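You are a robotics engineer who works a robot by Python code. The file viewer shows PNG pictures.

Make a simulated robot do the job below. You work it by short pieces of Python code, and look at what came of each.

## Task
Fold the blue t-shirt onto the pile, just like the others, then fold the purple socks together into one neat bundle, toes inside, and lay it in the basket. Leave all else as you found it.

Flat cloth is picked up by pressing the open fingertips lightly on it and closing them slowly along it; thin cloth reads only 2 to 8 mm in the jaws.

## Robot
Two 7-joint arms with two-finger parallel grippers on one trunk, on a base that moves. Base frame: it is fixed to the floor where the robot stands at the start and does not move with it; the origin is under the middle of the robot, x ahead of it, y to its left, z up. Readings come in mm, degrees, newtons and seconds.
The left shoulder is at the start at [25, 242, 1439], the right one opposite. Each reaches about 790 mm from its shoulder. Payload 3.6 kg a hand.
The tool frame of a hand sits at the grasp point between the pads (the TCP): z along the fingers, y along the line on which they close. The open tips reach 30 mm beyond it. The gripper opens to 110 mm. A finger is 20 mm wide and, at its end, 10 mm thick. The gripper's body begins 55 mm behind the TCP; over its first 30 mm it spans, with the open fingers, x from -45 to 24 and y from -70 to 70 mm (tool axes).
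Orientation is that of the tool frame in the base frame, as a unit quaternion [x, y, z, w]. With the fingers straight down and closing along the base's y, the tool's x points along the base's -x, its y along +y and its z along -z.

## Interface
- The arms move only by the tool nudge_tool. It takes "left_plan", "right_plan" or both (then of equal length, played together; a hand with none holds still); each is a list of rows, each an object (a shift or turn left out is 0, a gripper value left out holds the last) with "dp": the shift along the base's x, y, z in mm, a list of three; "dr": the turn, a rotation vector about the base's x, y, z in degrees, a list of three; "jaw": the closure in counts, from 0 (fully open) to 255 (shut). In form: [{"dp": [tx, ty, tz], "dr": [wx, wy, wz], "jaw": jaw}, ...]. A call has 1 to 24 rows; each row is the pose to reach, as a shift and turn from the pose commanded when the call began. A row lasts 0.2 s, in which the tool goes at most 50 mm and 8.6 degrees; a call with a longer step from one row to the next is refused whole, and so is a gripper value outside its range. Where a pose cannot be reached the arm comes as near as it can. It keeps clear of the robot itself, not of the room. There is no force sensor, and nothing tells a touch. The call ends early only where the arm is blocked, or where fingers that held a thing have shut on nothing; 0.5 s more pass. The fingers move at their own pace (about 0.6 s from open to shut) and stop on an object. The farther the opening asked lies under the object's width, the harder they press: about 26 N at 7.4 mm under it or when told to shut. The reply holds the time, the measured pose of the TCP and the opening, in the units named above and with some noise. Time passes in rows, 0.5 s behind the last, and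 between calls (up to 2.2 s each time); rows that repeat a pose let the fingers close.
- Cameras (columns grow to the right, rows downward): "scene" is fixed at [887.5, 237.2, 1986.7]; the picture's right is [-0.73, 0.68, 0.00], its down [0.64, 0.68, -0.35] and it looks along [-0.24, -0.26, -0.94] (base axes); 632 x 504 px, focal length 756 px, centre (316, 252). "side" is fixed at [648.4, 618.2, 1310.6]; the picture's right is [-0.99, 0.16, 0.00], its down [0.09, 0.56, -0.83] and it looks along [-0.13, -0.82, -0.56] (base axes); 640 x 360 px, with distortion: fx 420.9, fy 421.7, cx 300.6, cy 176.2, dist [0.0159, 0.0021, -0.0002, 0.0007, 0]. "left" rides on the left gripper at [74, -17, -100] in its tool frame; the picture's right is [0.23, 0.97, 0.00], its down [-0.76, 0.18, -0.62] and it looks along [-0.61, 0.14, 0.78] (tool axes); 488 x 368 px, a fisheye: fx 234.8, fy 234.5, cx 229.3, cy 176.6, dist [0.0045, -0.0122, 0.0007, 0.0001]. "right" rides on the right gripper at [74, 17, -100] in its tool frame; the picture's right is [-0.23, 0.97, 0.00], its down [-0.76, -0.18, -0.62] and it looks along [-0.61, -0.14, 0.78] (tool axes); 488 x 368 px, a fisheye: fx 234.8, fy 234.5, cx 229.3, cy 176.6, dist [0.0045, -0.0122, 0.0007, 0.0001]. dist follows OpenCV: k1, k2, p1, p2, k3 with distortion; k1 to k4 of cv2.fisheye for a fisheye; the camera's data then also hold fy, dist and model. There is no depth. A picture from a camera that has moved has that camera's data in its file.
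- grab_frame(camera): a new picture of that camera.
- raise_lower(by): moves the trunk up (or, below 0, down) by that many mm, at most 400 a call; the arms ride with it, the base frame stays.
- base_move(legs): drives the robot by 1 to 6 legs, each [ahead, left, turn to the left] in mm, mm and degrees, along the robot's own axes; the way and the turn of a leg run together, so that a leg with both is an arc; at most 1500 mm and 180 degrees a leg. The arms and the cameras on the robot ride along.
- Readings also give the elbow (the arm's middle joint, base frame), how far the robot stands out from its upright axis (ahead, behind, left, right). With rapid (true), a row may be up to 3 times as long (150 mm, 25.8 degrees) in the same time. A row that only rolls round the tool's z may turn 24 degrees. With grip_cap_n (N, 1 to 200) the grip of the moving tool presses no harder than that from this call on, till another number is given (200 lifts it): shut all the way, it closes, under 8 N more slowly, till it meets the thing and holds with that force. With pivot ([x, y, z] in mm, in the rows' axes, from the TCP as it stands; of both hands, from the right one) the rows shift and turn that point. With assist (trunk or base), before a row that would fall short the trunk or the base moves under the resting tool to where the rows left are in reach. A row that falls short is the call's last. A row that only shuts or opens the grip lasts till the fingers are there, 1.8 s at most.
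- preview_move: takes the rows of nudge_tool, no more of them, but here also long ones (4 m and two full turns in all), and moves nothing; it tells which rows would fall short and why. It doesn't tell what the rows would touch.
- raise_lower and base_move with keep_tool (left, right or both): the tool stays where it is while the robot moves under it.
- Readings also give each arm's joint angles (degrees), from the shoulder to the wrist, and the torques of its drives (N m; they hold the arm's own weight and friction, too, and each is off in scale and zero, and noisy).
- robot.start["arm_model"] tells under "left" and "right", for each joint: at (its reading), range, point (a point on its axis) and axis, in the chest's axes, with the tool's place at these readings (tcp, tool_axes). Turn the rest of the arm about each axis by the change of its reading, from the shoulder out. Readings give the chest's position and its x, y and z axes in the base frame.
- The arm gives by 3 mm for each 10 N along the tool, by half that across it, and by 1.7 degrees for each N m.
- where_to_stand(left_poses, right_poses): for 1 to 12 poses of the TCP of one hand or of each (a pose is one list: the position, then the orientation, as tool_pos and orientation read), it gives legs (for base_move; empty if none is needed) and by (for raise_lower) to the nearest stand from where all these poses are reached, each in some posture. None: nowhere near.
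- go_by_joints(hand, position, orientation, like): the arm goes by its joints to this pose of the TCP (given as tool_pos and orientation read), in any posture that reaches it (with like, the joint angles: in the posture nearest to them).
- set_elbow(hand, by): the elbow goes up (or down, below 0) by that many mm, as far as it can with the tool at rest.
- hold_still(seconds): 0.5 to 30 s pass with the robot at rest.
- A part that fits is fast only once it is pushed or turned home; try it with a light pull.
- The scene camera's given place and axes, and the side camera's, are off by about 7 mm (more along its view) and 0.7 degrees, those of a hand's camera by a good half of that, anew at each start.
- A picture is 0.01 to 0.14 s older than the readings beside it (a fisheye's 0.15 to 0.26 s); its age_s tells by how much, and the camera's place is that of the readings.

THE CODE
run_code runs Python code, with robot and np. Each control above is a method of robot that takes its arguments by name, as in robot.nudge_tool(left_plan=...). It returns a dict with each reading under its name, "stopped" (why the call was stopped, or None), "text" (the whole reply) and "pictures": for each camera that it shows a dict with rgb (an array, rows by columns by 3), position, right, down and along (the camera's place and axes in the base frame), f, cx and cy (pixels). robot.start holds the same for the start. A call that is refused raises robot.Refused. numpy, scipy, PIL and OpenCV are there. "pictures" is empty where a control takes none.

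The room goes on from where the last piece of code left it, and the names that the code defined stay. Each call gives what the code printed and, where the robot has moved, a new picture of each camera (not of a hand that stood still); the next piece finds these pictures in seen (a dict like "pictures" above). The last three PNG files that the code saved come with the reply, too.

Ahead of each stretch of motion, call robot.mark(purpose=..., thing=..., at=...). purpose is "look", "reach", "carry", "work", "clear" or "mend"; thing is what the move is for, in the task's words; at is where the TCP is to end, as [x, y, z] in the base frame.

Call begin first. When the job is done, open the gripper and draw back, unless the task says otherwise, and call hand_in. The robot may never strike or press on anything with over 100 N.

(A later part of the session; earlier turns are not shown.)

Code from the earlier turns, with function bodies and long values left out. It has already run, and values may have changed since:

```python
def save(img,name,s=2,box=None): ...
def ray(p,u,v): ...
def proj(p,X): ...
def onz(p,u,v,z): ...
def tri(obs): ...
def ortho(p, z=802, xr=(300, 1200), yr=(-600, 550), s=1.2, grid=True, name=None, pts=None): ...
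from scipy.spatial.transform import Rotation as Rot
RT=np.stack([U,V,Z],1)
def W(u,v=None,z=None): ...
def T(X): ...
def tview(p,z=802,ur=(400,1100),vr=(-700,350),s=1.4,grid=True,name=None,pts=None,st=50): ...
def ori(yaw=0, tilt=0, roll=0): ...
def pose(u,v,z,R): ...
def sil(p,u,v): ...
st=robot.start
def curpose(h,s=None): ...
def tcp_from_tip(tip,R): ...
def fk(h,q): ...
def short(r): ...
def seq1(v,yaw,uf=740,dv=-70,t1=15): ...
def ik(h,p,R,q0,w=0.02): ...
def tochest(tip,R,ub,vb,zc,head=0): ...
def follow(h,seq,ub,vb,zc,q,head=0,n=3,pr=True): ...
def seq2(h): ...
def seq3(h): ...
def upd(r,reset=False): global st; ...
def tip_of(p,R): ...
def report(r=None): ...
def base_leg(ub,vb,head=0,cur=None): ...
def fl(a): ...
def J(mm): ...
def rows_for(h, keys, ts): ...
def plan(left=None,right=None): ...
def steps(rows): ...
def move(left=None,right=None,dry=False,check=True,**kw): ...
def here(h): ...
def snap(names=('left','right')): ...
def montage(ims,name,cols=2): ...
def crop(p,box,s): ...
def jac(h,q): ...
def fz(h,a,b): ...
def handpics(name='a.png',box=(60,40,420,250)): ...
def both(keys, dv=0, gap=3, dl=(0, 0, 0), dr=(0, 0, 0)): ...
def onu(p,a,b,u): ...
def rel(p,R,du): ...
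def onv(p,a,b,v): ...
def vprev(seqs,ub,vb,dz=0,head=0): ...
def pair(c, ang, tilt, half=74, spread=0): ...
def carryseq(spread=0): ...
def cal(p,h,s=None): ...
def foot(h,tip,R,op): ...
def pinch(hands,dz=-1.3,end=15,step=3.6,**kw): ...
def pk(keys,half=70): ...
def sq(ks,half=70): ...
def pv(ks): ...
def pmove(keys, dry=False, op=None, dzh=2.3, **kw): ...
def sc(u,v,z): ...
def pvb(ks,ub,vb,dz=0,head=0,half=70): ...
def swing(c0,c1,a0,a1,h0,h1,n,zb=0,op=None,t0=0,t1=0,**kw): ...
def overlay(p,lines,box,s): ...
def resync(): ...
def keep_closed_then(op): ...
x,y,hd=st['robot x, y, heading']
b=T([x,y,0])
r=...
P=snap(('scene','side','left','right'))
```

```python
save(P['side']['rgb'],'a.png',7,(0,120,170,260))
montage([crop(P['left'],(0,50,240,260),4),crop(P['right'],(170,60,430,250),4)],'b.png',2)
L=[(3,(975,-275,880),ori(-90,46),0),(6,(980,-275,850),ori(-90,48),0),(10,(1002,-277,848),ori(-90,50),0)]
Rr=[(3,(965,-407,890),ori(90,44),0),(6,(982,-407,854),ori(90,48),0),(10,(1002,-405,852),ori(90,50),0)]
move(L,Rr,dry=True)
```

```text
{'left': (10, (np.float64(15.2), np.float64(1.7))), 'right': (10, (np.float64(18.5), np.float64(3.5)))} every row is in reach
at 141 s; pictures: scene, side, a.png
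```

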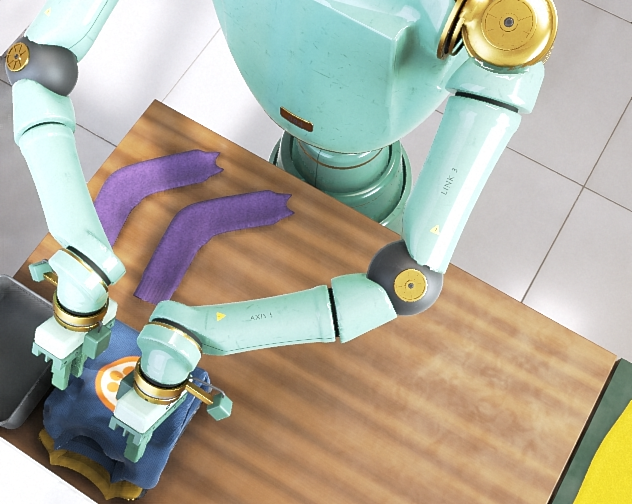

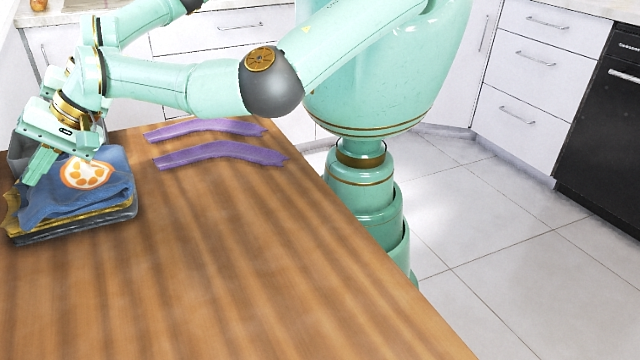

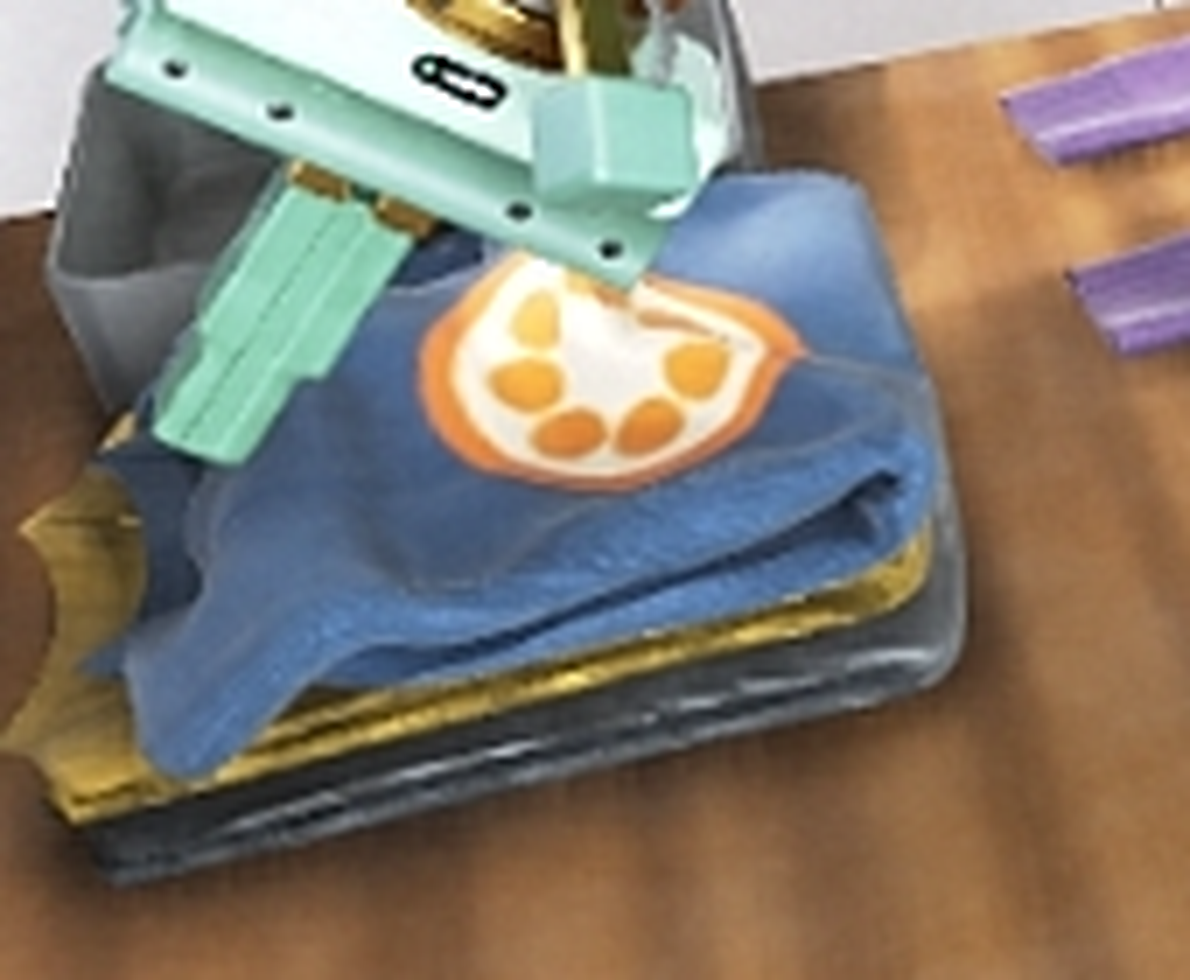

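View b.png

```text
The path b.png is not an absolute path, it should start with `/`. Maybe you meant /b.png?
```

```python
montage([crop(P['left'],(0,50,240,260),4),crop(P['right'],(170,60,430,250),4)],'b.png',2)
def body(tip,R):
    pts=[]
    for x in (-45,24):
        for y in (-70,70):
            for z in (-85,-115,-150):
                pts.append(np.array(tip)+T(R.apply([x,y,z])))
    return np.array(pts)
for tip,R in (((1002,-277,848),ori(-90,50)),((1002,-405,852),ori(90,50)),((980,-275,848),ori(-90,46))):
    B=body(tip,R); print(B[B[:,0].argsort()[-4:]].round(), 'lowest',B[B[:,2].argmin()].round())
```

```text
[[ 959. -253.  976.]
 [ 959. -322.  976.]
 [ 982. -322.  956.]
 [ 982. -253.  956.]] lowest [ 892. -322.  849.]
[[ 959. -360.  980.]
 [ 959. -429.  980.]
 [ 982. -429.  960.]
 [ 982. -360.  960.]] lowest [ 892. -360.  853.]
[[ 946. -251.  978.]
 [ 946. -320.  978.]
 [ 967. -320.  957.]
 [ 967. -251.  957.]] lowest [ 870. -320.  857.]
at 141 s; pictures: none, as the robot has not moved
```

```python
for tl in (42,44,46):
    print(tl, short(vprev({'left':[((985,-275,848),ori(-90,tl)),((1008,-275,846),ori(-90,tl+2))],'right':[((985,-405,852),ori(90,tl)),((1008,-405,850),ori(90,tl+2))]},270,-340,0,-0.5)))
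L=[(3,(976,-274,893),ori(-90,43),0),(7,(985,-276,848),ori(-90,44),0)]
Rr=[(2,(950,-409,908),ori(90,39),0),(4,(976,-406,888),ori(90,43),0),(7,(985,-404,853),ori(90,44),0)]
move(L,Rr,dry=True)
tview(P['scene'],845,(760,1080),(-520,-200),3,name='a.png',st=20,pts=[(978,-285),(978,-413)])
montage([crop(P['left'],(0,50,240,260),4),crop(P['right'],(170,60,430,250),4)],'hb.png',2)
```

```text
42 every row is in reach
44 every row is in reach
46 every row is in reach
{'left': (7, (np.float64(15.3), np.float64(0.4))), 'right': (7, (np.float64(16.8), np.float64(2.3)))} every row is in reach
at 141 s; pictures: scene, side, a.png
```

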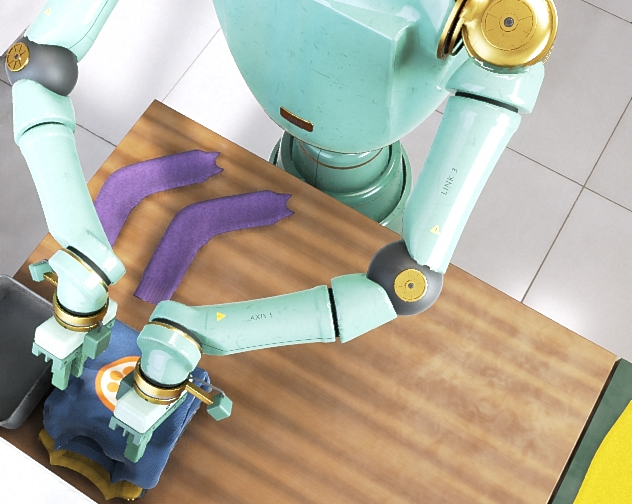

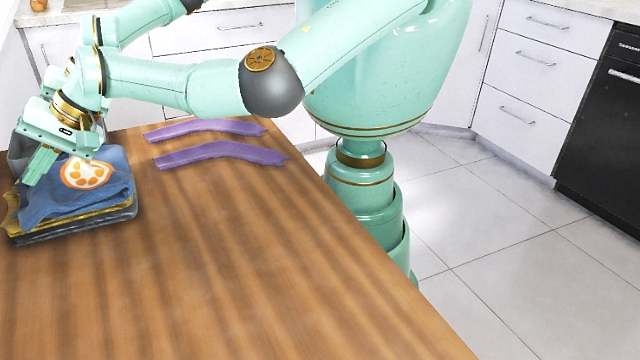

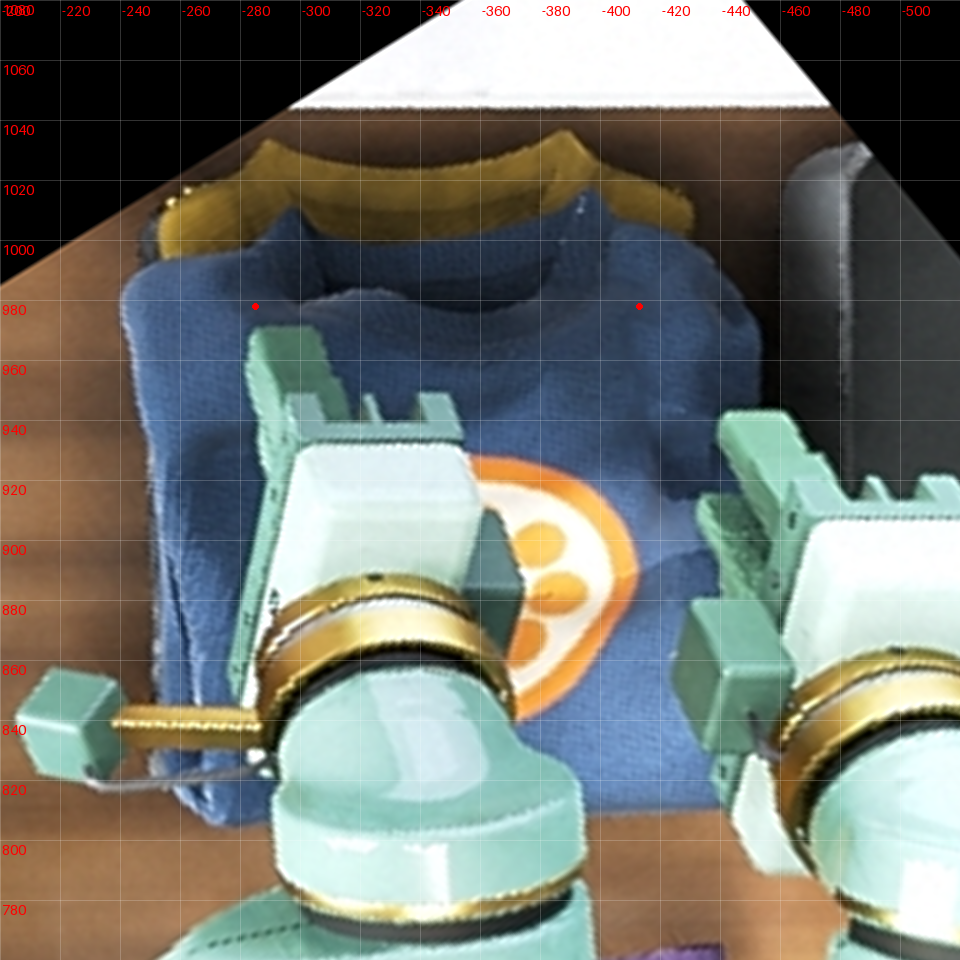

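```python
robot.mark(purpose='reach',thing='blue t-shirt shoulders, to smooth them',at=fl(tcp_from_tip((984,-265,848),ori(-90,42))))
s0=dict(st)
L=[(3,(976,-266,893),ori(-90,42),0),(7,(984,-265,848),ori(-90,42),0)]
Rr=[(2,(952,-411,908),ori(90,38),0),(4,(979,-410,888),ori(90,41),0),(7,(989,-410,853),ori(90,42),0)]
r=move(L,Rr)
print(fz('left',s0,st),fz('right',s0,st))
P=handpics(box=(0,40,460,260))
```

```text
t 143.3 stopped None
left tip [ 983.1 -263.1  850.4] err [-0.9  2.   2.4] open 0.0 q [ 65   4 -75  42  40 -55 -19] tq [13.44, -1.94, 2.51, 2.88, -0.03, -0.04, -0.08] elb [ 606. -109. 1096.]
right tip [ 988.4 -408.2  857. ] err [-0.6  1.8  4. ] open 0.0 q [ 68   0 -78  37  42 -52 -21] tq [11.15, -1.6, 3.14, 0.9, 0.42, 0.13, 0.03] elb [ 606. -554. 1107.]
base [ 270. -340.    0.] -0.5 chest [ 309. -339. 1248.] [720.0, 290.0, 310.0, 300.0]
3.9 5.5
at 143 s; pictures: scene, right, left, side, a.png
```

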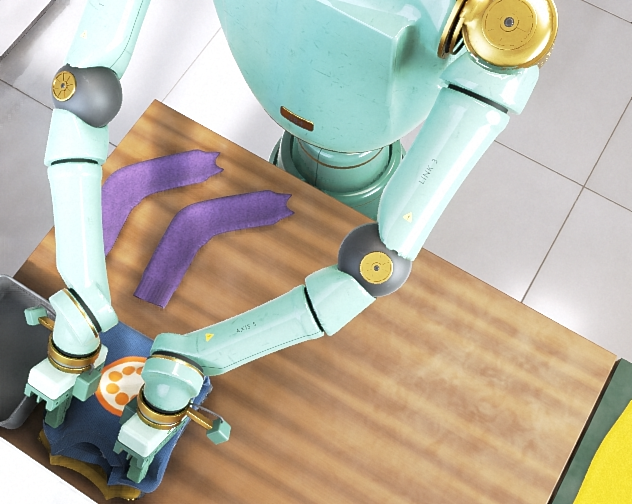

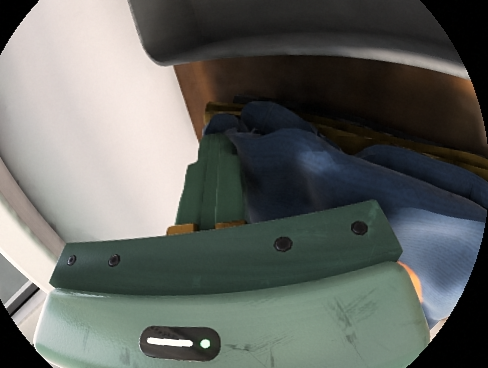

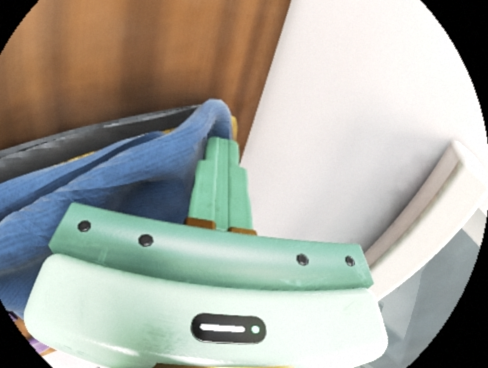

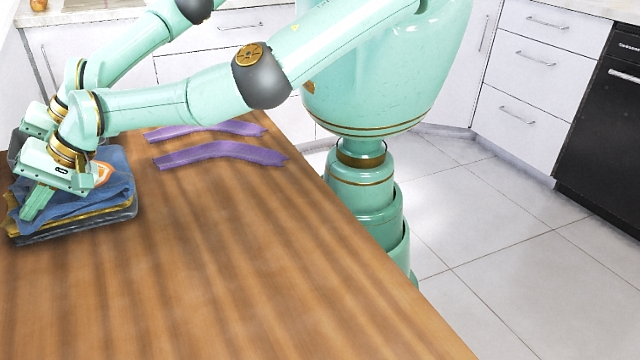

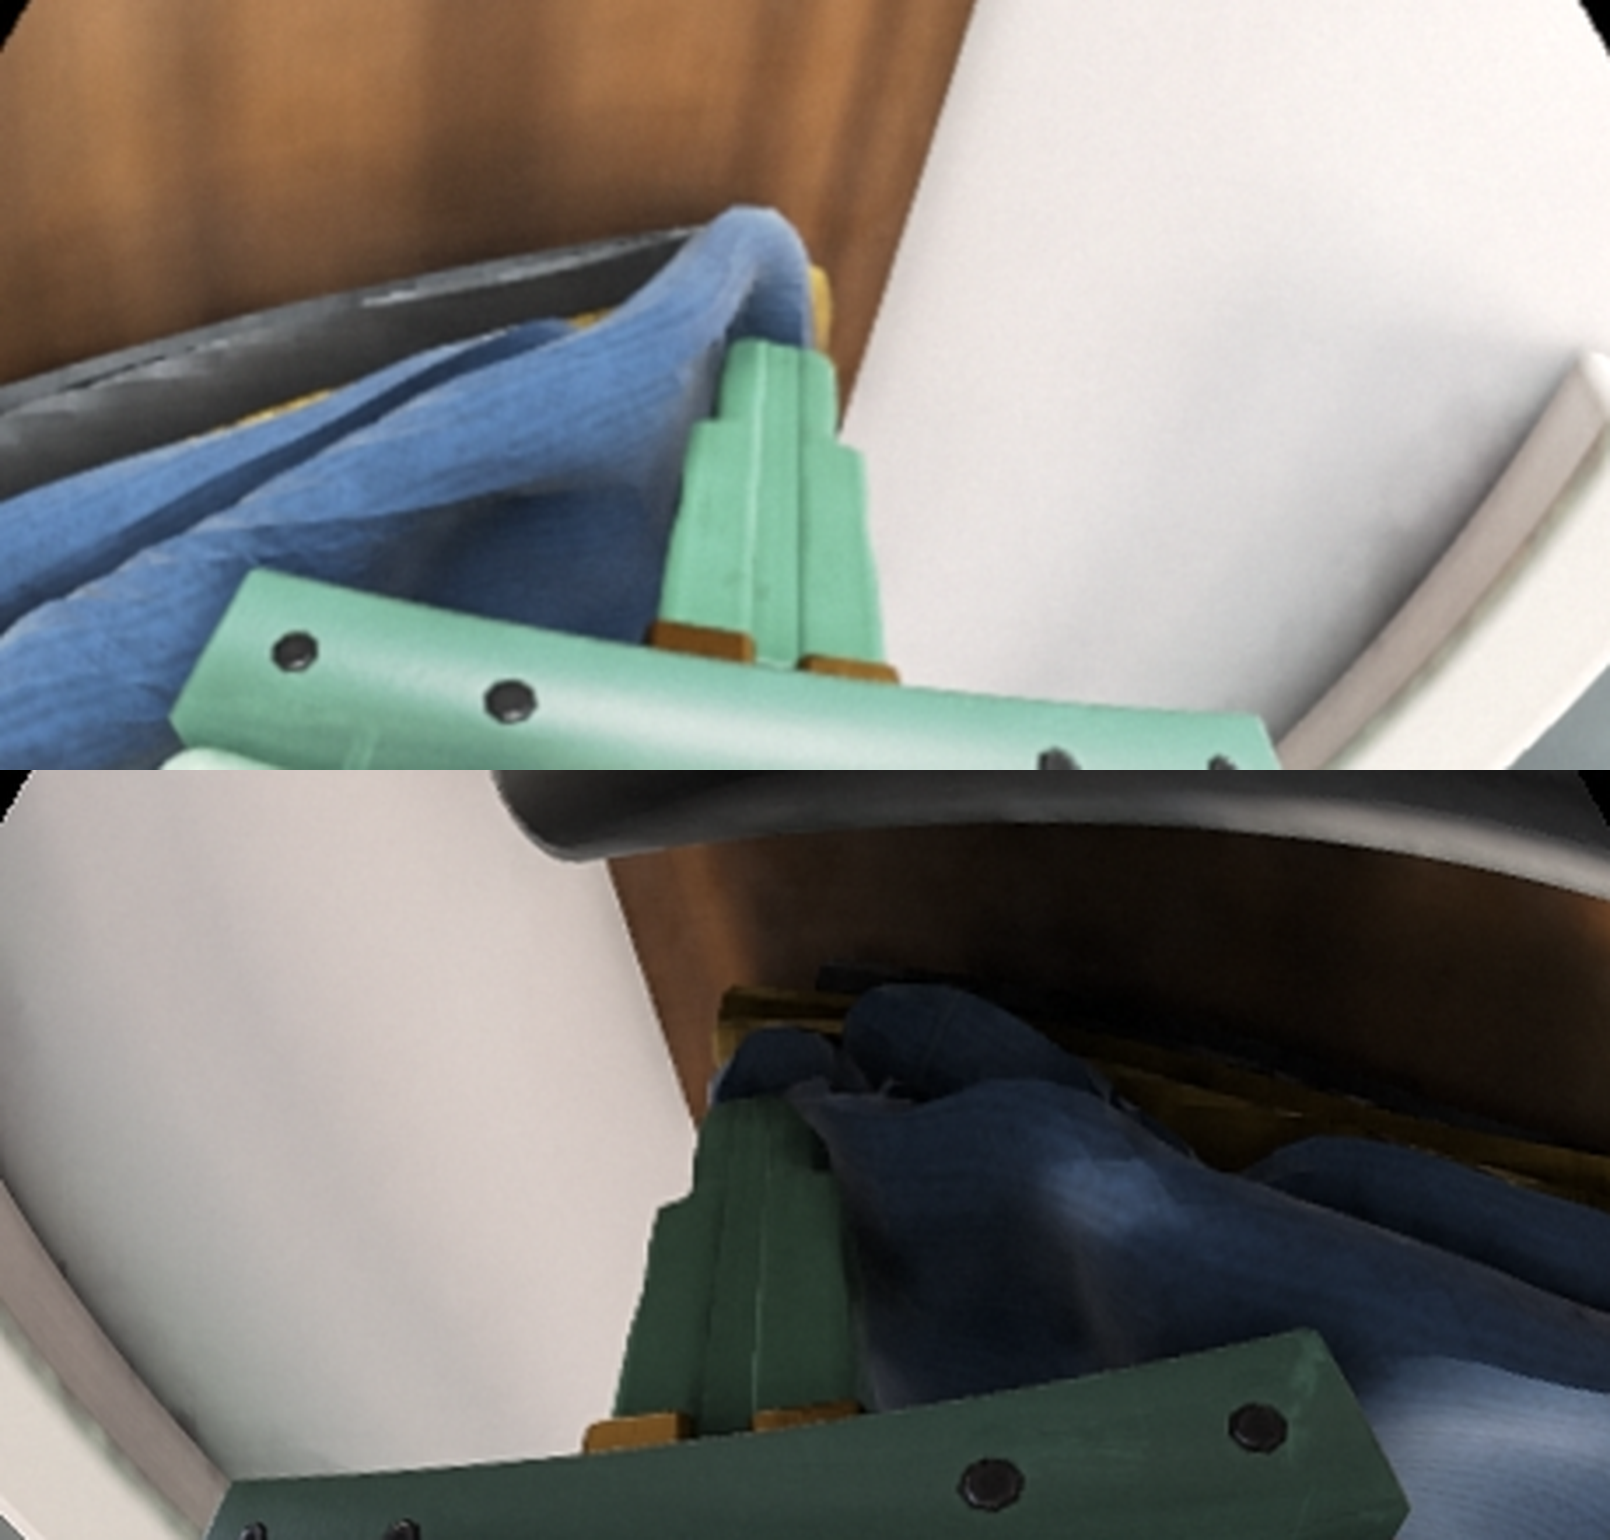

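```python
robot.mark(purpose='work',thing='blue t-shirt: smooth the shoulders out',at=fl(tcp_from_tip((1007,-271,849),ori(-90,45))))
L=[(6,(1007,-271,849),ori(-90,45),0)]
Rr=[(6,(1009,-406,854.5),ori(90,46),0)]
r=move(L,Rr)
if r:
    print(fz('left',s0,st),fz('right',s0,st))
    P=snap(('scene','side','left','right'))
    tview(P['scene'],845,(760,1080),(-520,-200),3,name='a.png',st=20)
    montage([crop(P['left'],(0,40,460,260),3),crop(P['right'],(0,40,460,260),3)],'b.png',1)
    save(P['side']['rgb'],'c.png',7,(0,120,170,260))
```

```text
t 144.8 stopped None
left tip [1005.8 -269.2  849.2] err [-1.1  1.7  0.3] open 0.0 q [ 68  -4 -76  25  38 -43 -25] tq [16.39, -1.62, 1.87, 3.34, -0.24, 0.04, -0.01] elb [ 607. -153. 1109.]
right tip [1008.3 -404.5  855.7] err [-0.7  1.6  1.3] open 0.0 q [ 69  -8 -79  21  39 -41 -25] tq [14.7, -2.33, 3.02, 1.24, -0.05, 0.36, 0.12] elb [ 604. -514. 1115.]
base [ 270. -340.    0.] -0.5 chest [ 310. -340. 1248.] [740.0, 290.0, 300.0, 300.0]
-0.4 -0.0
at 145 s; pictures: scene, right, left, side, a.png, b.png, c.png
```

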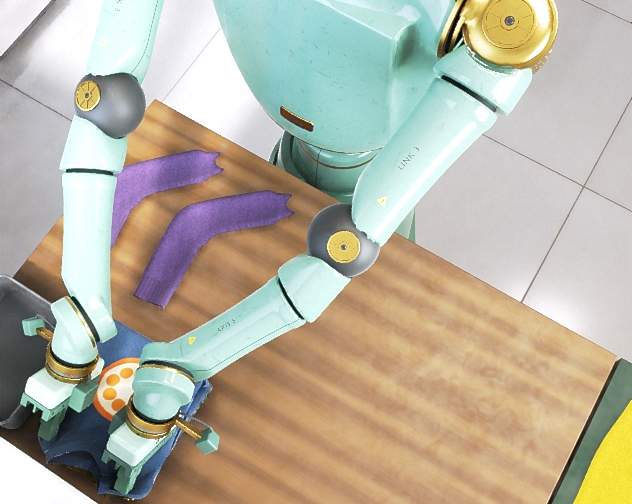

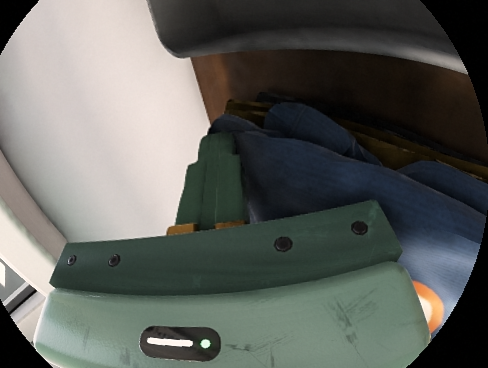

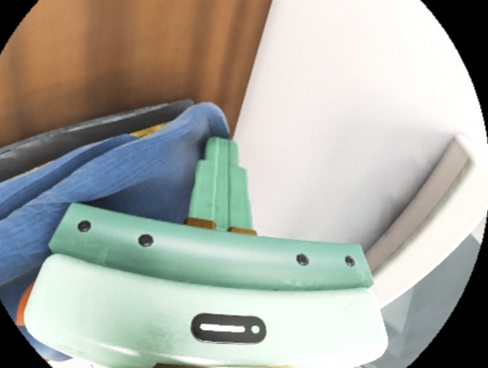

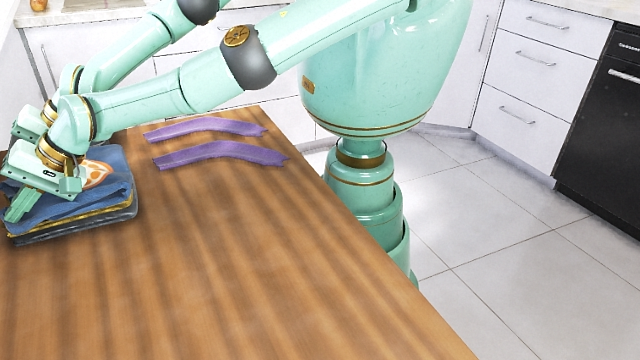

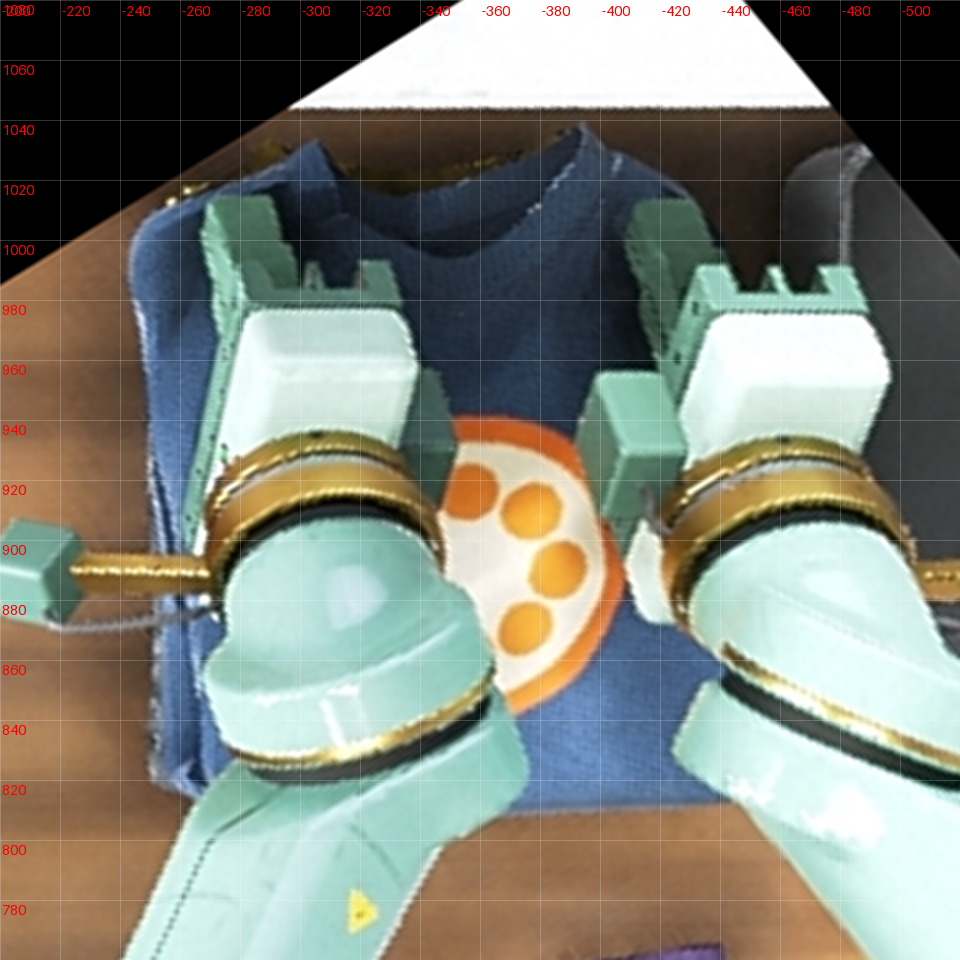

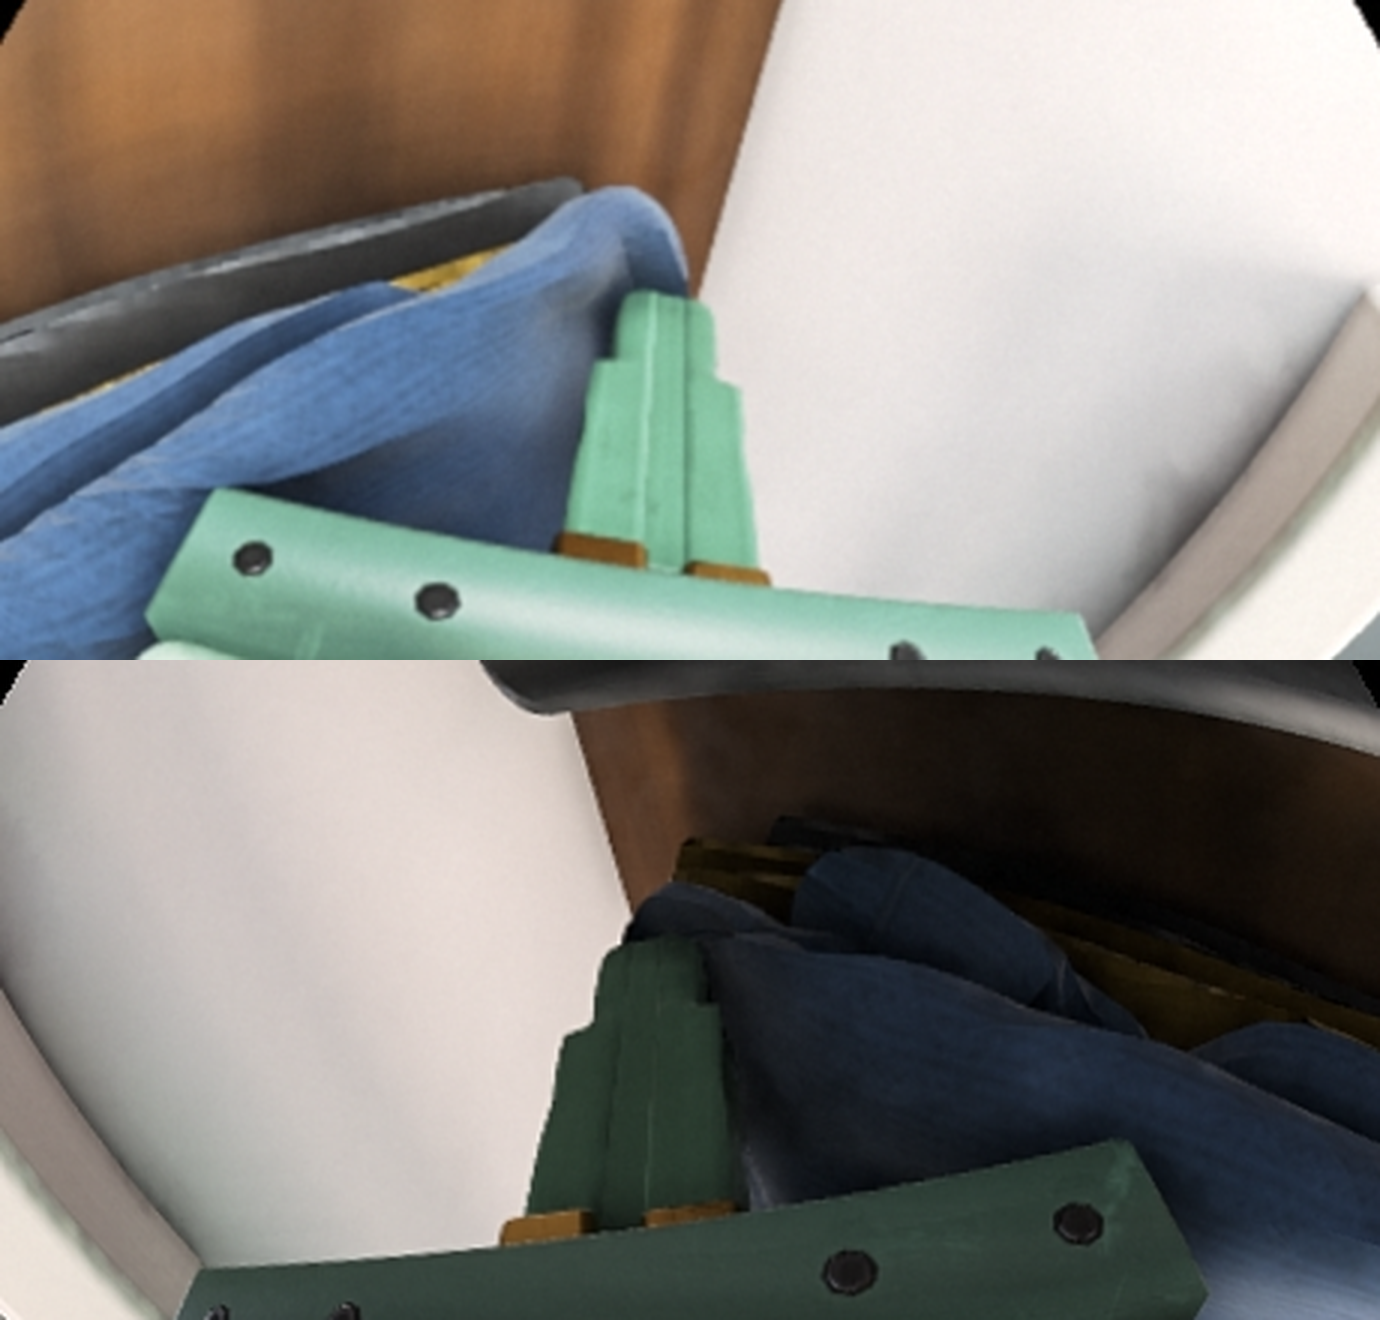

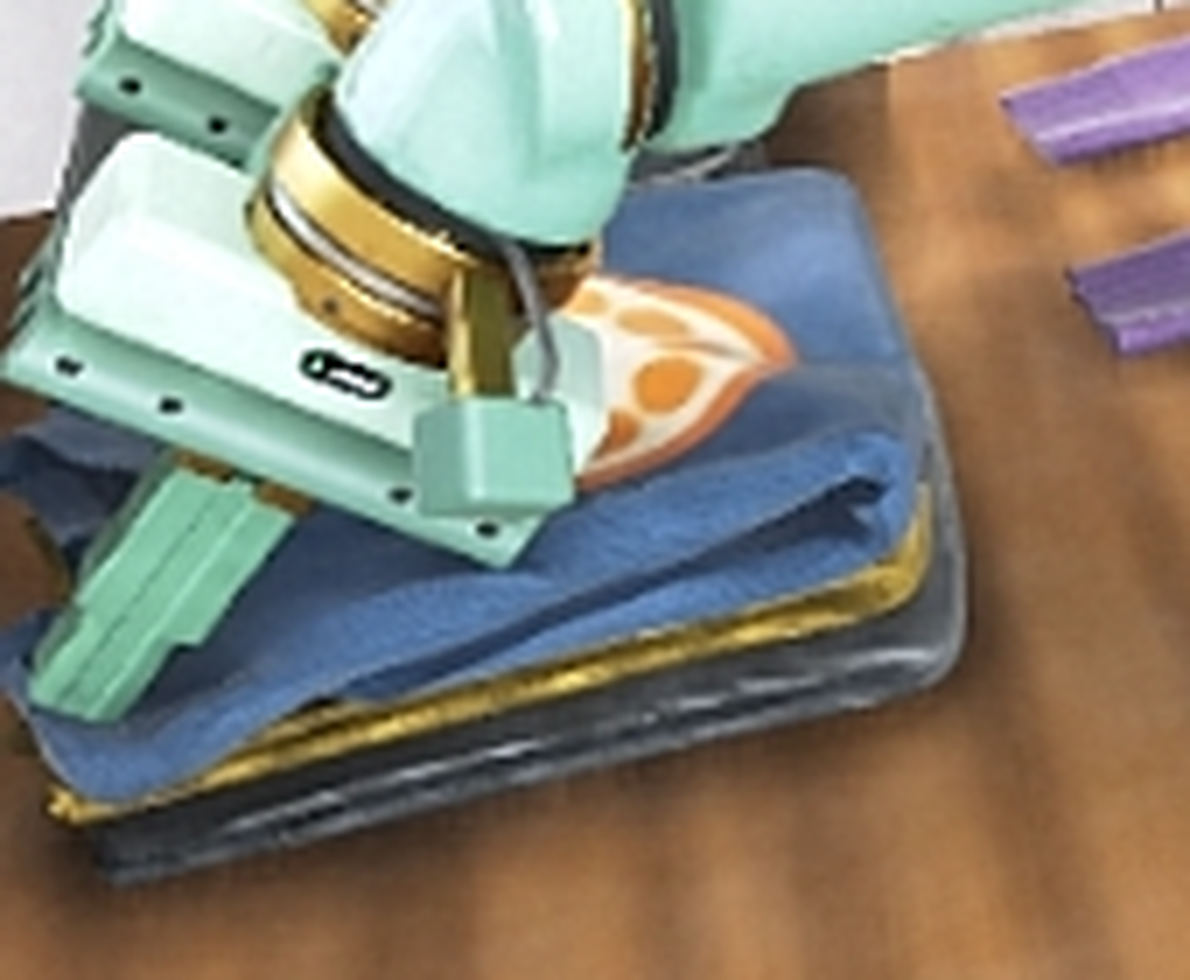

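```python
S0=robot.start['pictures']['scene']
a=tview(S0,805,(440,800),(-660,-280),2.6,st=20); b=tview(P['scene'],805,(440,800),(-660,-280),2.6,st=20)
montage([a,b],'a.png',2)
save(S0['rgb'],'b.png',5,(50,130,320,320))
```

```text
at 145 s; pictures: a.png, b.png
```

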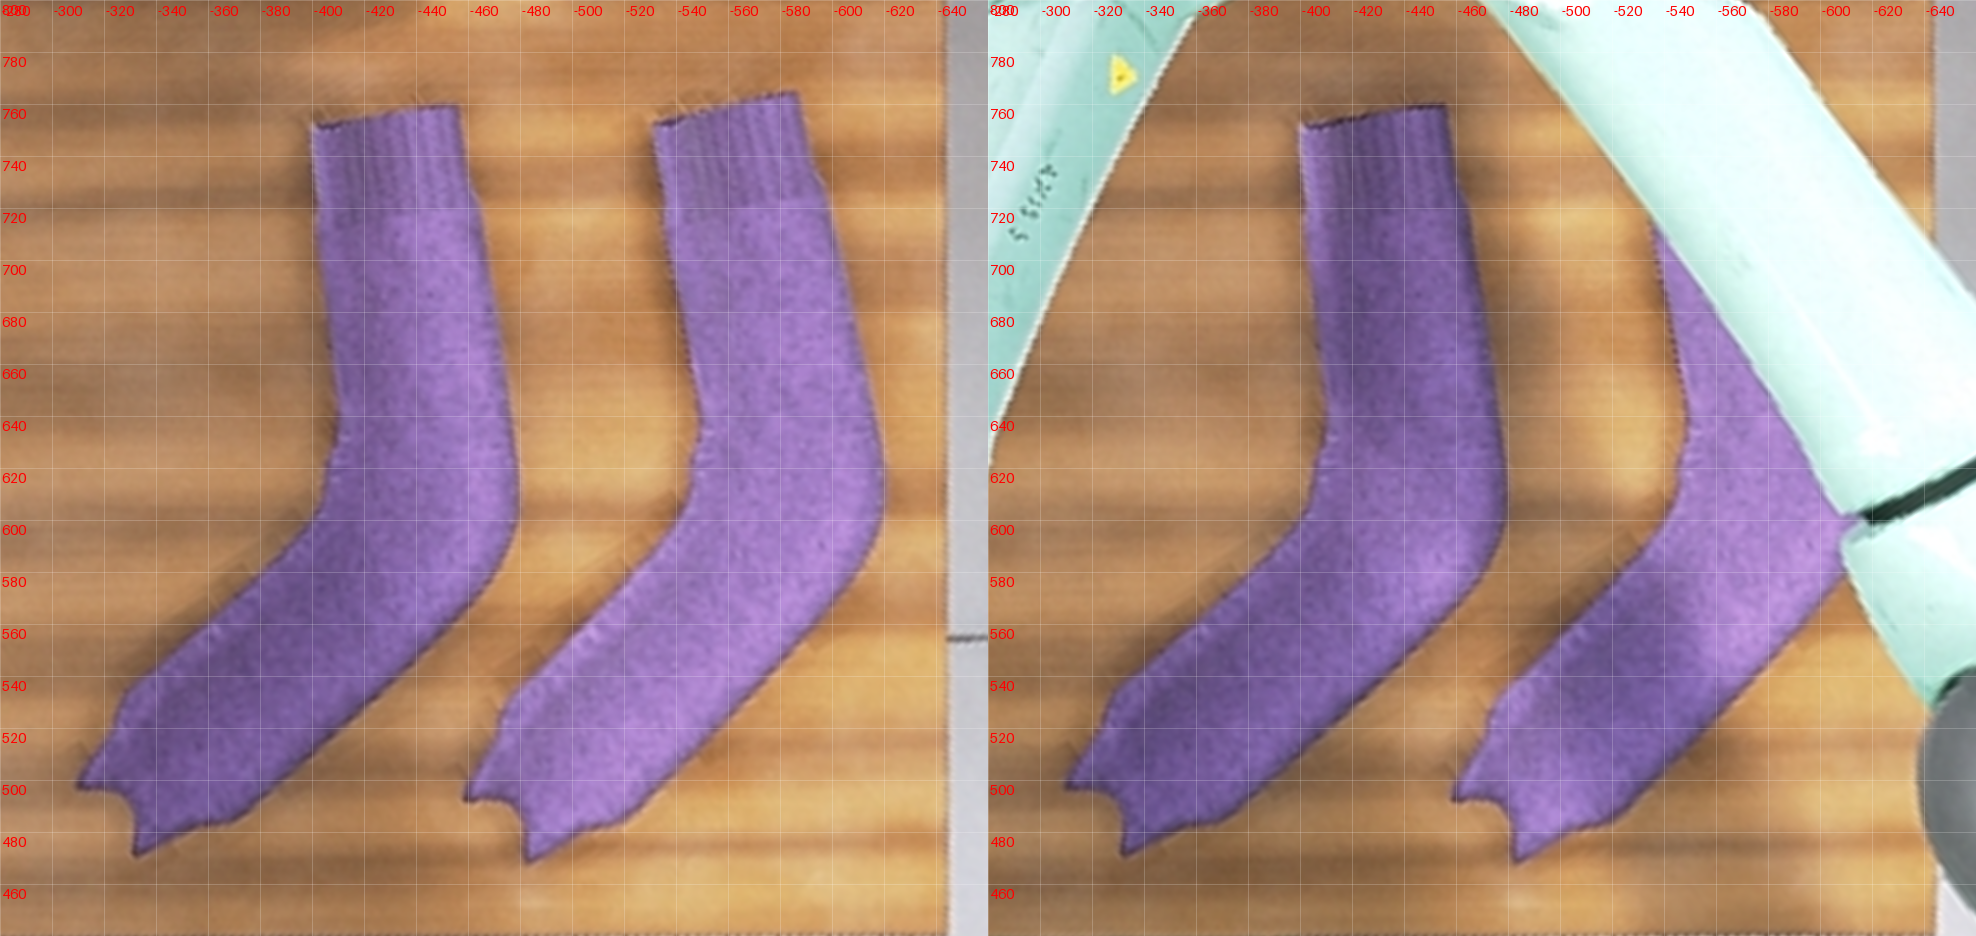

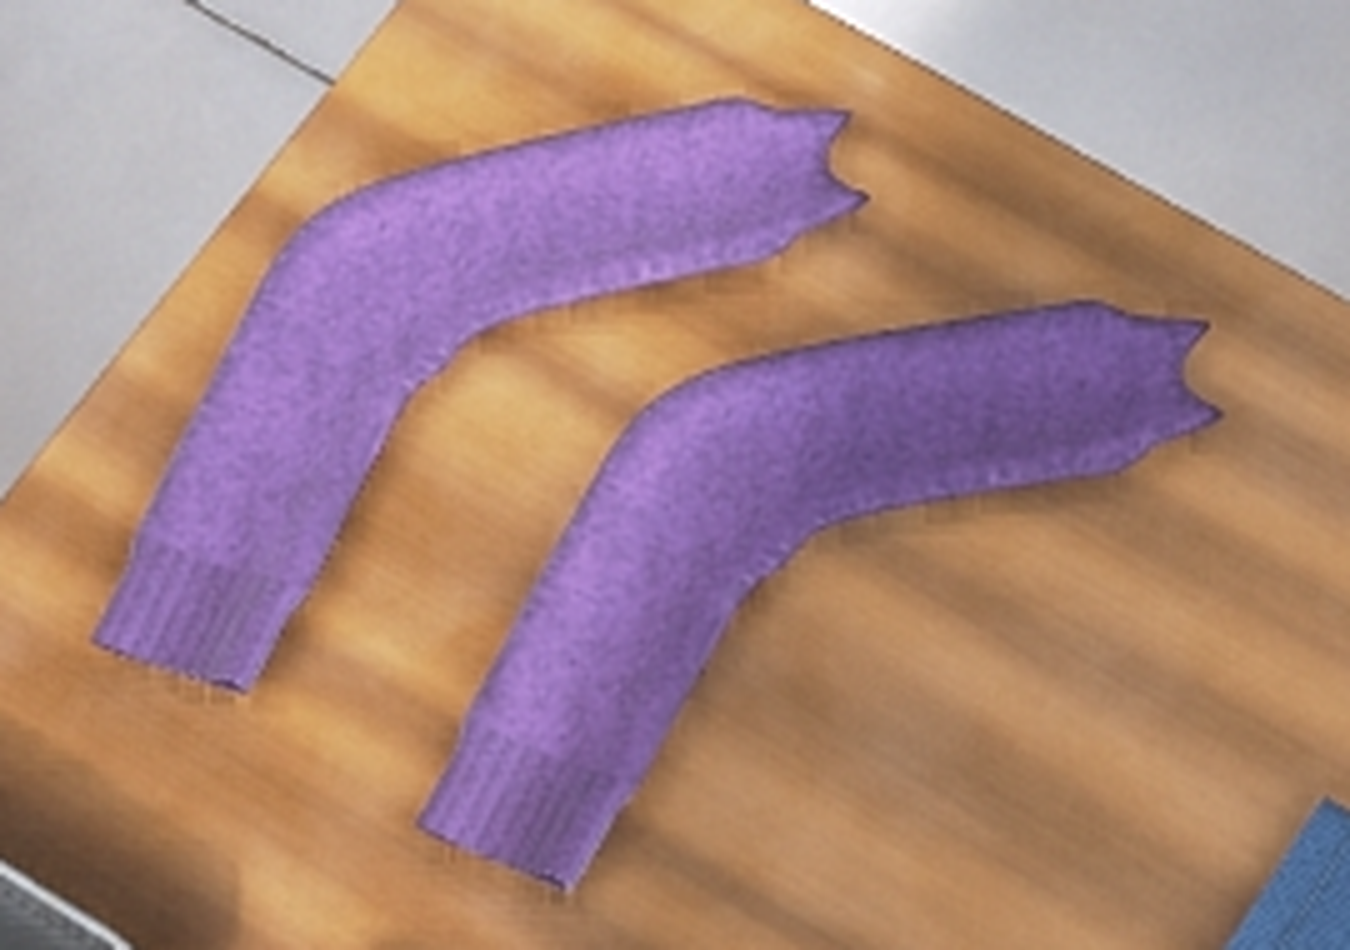

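```python
LA=np.array([(752,-401),(760,-456),(497,-310),(471,-332),(604,-479),(640,-411)],float)
LB=np.array([(752,-531),(765,-586),(493,-459),(468,-483),(612,-620),(640,-549)],float)
ca,cb=LA.mean(0),LB.mean(0); H=(LB-cb).T@(LA-ca); ang=np.degrees(np.arctan2(H[0,1]-H[1,0],H[0,0]+H[1,1]))
R2=lambda a:np.array([[np.cos(np.radians(a)),-np.sin(np.radians(a))],[np.sin(np.radians(a)),np.cos(np.radians(a))]])
BA=lambda p:(np.array(p,float)-cb)@R2(ang).T+ca
print(ang,(BA(LB)-LA).round(1))
G1=np.array([712,-569.]);G2=np.array([521,-512.]); print(BA(G1),BA(G2))
OFF={'left':np.array([-2,9.]),'right':np.array([5,9.])}
def hp(h,p,z): return np.r_[np.array(p)+OFF[h],z]
for ub,vb,dz in ((200,-440,0),(170,-440,0),(140,-440,0),(170,-480,0),(200,-440,60),(170,-440,60)):
    seq={'left':[((760,vb+100,930),ori(-70,15)),(hp('left',(560,-440),880),ori(-50)),(hp('left',G2,800),ori(-45)),(hp('left',BA(G2),850),ori(-48)),(hp('left',BA(G2),803),ori(-48))],
         'right':[((820,vb-100,930),ori(60,15)),(hp('right',G1,880),ori(15)),(hp('right',G1,805),ori(9)),(hp('right',BA(G1),850),ori(6)),(hp('right',BA(G1),808),ori(6))]}
    print(ub,vb,dz,short(vprev(seq,ub,vb,dz,0)))
```

```text
-4.147643731665824 [[-0.8  0.4]
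 [ 0.2 -0.4]
 [ 1.1 -0.1]
 [ 0.4 -0.2]
 [ 1.1 -0.3]
 [-1.8  0.5]]
[ 708.52128388 -435.61900098] [ 522.14414512 -364.95386002]
200 -440 0 every row is in reach
170 -440 0 every row is in reach
140 -440 0 right hand would fall short: row 5 (row 5: the arm is stretched; short by 28.0 mm and 0.0 degrees; the last pose is in reach with the trunk moved by -150.0 mm)
170 -480 0 right hand would fall short: row 5 (row 5: joint 2 at its end; short by 7.0 mm and 0.0 degrees; the last pose is in reach with the trunk moved by -200.0 mm)
200 -440 60 every row is in reach
170 -440 60 every row is in reach
at 145 s; pictures: scene, side
```

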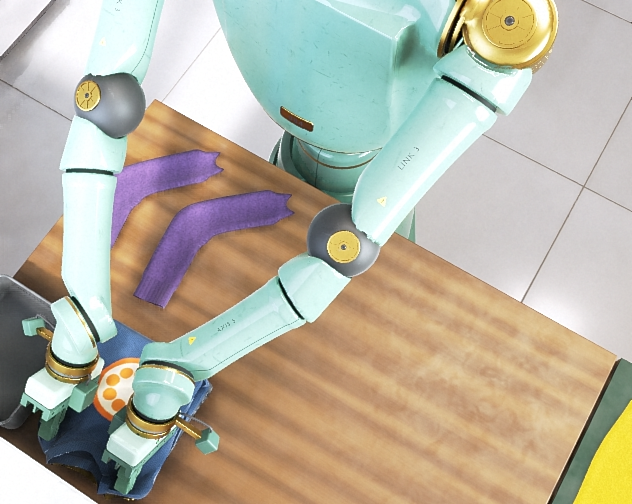

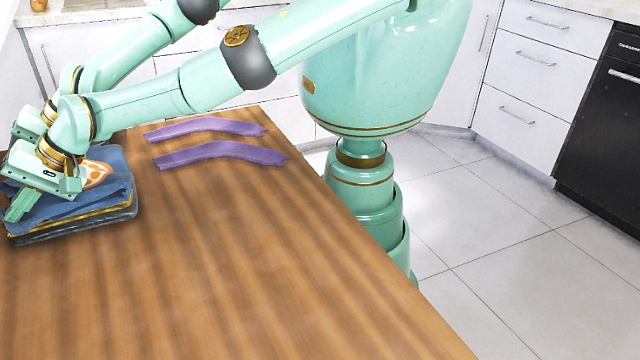

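```python
def lean(yaw,d,a):
    d=np.array(d,float)/np.linalg.norm(d); ax=RT@np.array([d[1],-d[0],0.])
    return Rot.from_rotvec(np.radians(a)*ax)*ori(yaw)
print(T(lean(45,(-1,1),30).apply([0,0,1])).round(2))
print([ (j['range']) for j in robot.start['arm_model']['right']['joints']] if 'joints' in robot.start['arm_model']['right'] else robot.start['arm_model']['right'])
import re
def sh(r): return re.sub(r'; the last pose.*?\)',')',short(r))
for ub,vb,dz in ((200,-440,0),(200,-400,0),(200,-360,0),(230,-400,0),(230,-370,0),(180,-400,0),(200,-400,60),(230,-400,60)):
    seq={'left':[((760,vb+100,930),ori(-70,15)),(hp('left',(560,-440),880),ori(-50)),(hp('left',G2,800),ori(-45)),(hp('left',BA(G2),850),ori(-48)),(hp('left',BA(G2),803),ori(-48))]+[((560,-150,930),ori(-60))]*7,
         'right':[((820,vb-100,930),ori(60,15)),(hp('right',G1,880),ori(15)),(hp('right',G1,805),ori(9)),(hp('right',BA(G1),850),ori(6)),(hp('right',BA(G1),808),ori(6)),
                  (hp('right',BA(G1),870),ori(10)),(hp('right',(510,-350),850),ori(42)),(hp('right',(510,-350),805),ori(42)),(hp('right',(560,-400),880),lean(50,(-1,.8),20)),(hp('right',(610,-435),825),lean(55,(-1,.6),40)),
                  (hp('right',(720,-432),805),ori(96)),(hp('right',(590,-420),835),ori(70,45))]}
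    print(ub,vb,dz,sh(vprev(seq,ub,vb,dz,0)))
```

```text
[-0.35  0.35 -0.87]
{'at': [73.57, 27.83, -112.13, 94.56, -130.62, 73.25, -125.85], 'range': [[-66.0, 170.0], [-23.0, 147.0], [-147.0, 147.0], [2.0, 144.0], [-164.0, 164.0], [-164.0, 164.0], [-172.0, 172.0]], 'point': [[19.4, -173.6, 0.3], [19.4, -241.7, 0.3], [98.9, -285.4, -23.1], [293.1, -363.5, -91.7], [340.6, -296.5, -142.7], [387.7, -129.3, -233.2], [388.8, -129.3, -288.2]], 'axis': [[0.0, -1.0, 0.0], [-0.2824, 0.0, -0.9593], [0.8483, -0.4669, -0.2497], [0.4303, 0.3331, 0.839], [0.2402, 0.8537, -0.4621], [-0.6944, 0.5024, -0.5152], [0.0209, -0.001, -0.9998]], 'slides': [False, False, False, False, False, False, False], 'tcp': [391.6, -129.5, -423.2], 'tool_axes': [[-0.9998, -0.0061, -0.0209], [-0.006, 1.0, -0.0011], [0.0209, -0.001, -0.9998]]}
200 -440 0 every row is in reach
200 -400 0 every row is in reach
200 -360 0 every row is in reach
230 -400 0 every row is in reach
230 -370 0 every row is in reach
180 -400 0 every row is in reach
200 -400 60 every row is in reach
230 -400 60 right hand would fall short: row 12 (row 12: the arm would meet the robot's body; short by 16.0 mm and 6.0 degrees)
at 145 s; pictures: scene, side
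```

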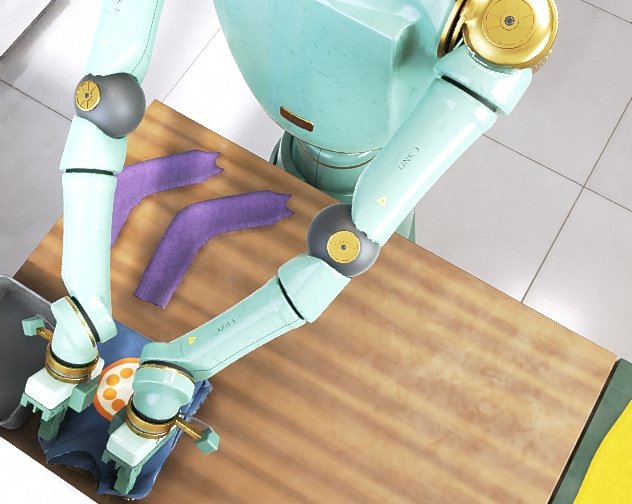

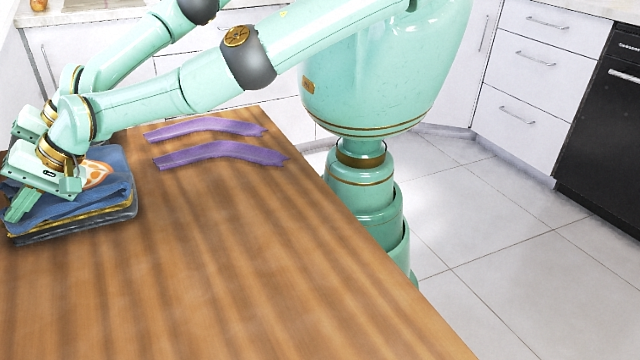

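```python
robot.mark(purpose='clear',thing='blue t-shirt',at=fl(tcp_from_tip((850,-255,925),ori(-80,18))))
L=[(2,(1005,-271,874),ori(-90,44),0),(4,(970,-268,915),ori(-90,38),0),(9,(840,-245,930),ori(-80,18),15)]
Rr=[(2,(1006,-406,880),ori(90,45),0),(4,(972,-412,920),ori(88,39),0),(9,(860,-450,930),ori(72,20),15)]
r=move(L,Rr)
if r:
    robot.mark(purpose='reach',thing='purple socks',at=fl(W(717,-560,835)))
    r=robot.base_move(legs=[base_leg(195,-405)]); upd(r,True); report()
    P=snap(('scene','side','left','right'))
    tview(P['scene'],845,(760,1080),(-520,-200),3,name='a.png',st=20)
    save(P['side']['rgb'],'b.png',7,(0,120,170,260))
```

```text
t 147.3 stopped None
left tip [ 839.9 -243.1  930.1] err [-0.1  1.9  0.1] open 15.1 q [  66   21  -67   87   81 -109   12] tq [15.04, -0.6, 5.67, 3.53, -0.14, -0.24, -0.02] elb [ 599.  -12. 1108.]
right tip [ 859.5 -449.1  930.3] err [-0.5  0.8  0.3] open 15.1 q [  67   21  -67   84   78 -104   15] tq [13.72, -0.48, 6.3, 2.11, -0.03, 0.11, 0.08] elb [ 597. -669. 1111.]
base [ 270. -340.    0.] -0.5 chest [ 310. -340. 1248.] [610.0, 290.0, 400.0, 400.0]
t 148.9 stopped None
left tip [ 762.6 -304.3  930.8] err [0. 0. 0.] open 15.1 q [  66   21  -67   87   81 -108   12] tq [14.63, -0.18, 5.57, 3.47, -0.25, -0.21, -0.02] elb [ 521.  -75. 1108.]
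right tip [ 784.8 -509.3  930.3] err [0. 0. 0.] open 15.1 q [  67   21  -67   83   78 -104   15] tq [13.69, 0.37, 6.36, 2.6, -0.12, 0.15, 0.11] elb [ 524. -731. 1111.]
base [ 199. -403.    0.] 0.2 chest [ 234. -406. 1248.] [610.0, 320.0, 400.0, 400.0]
at 149 s; pictures: scene, right, left, side, a.png, b.png
```

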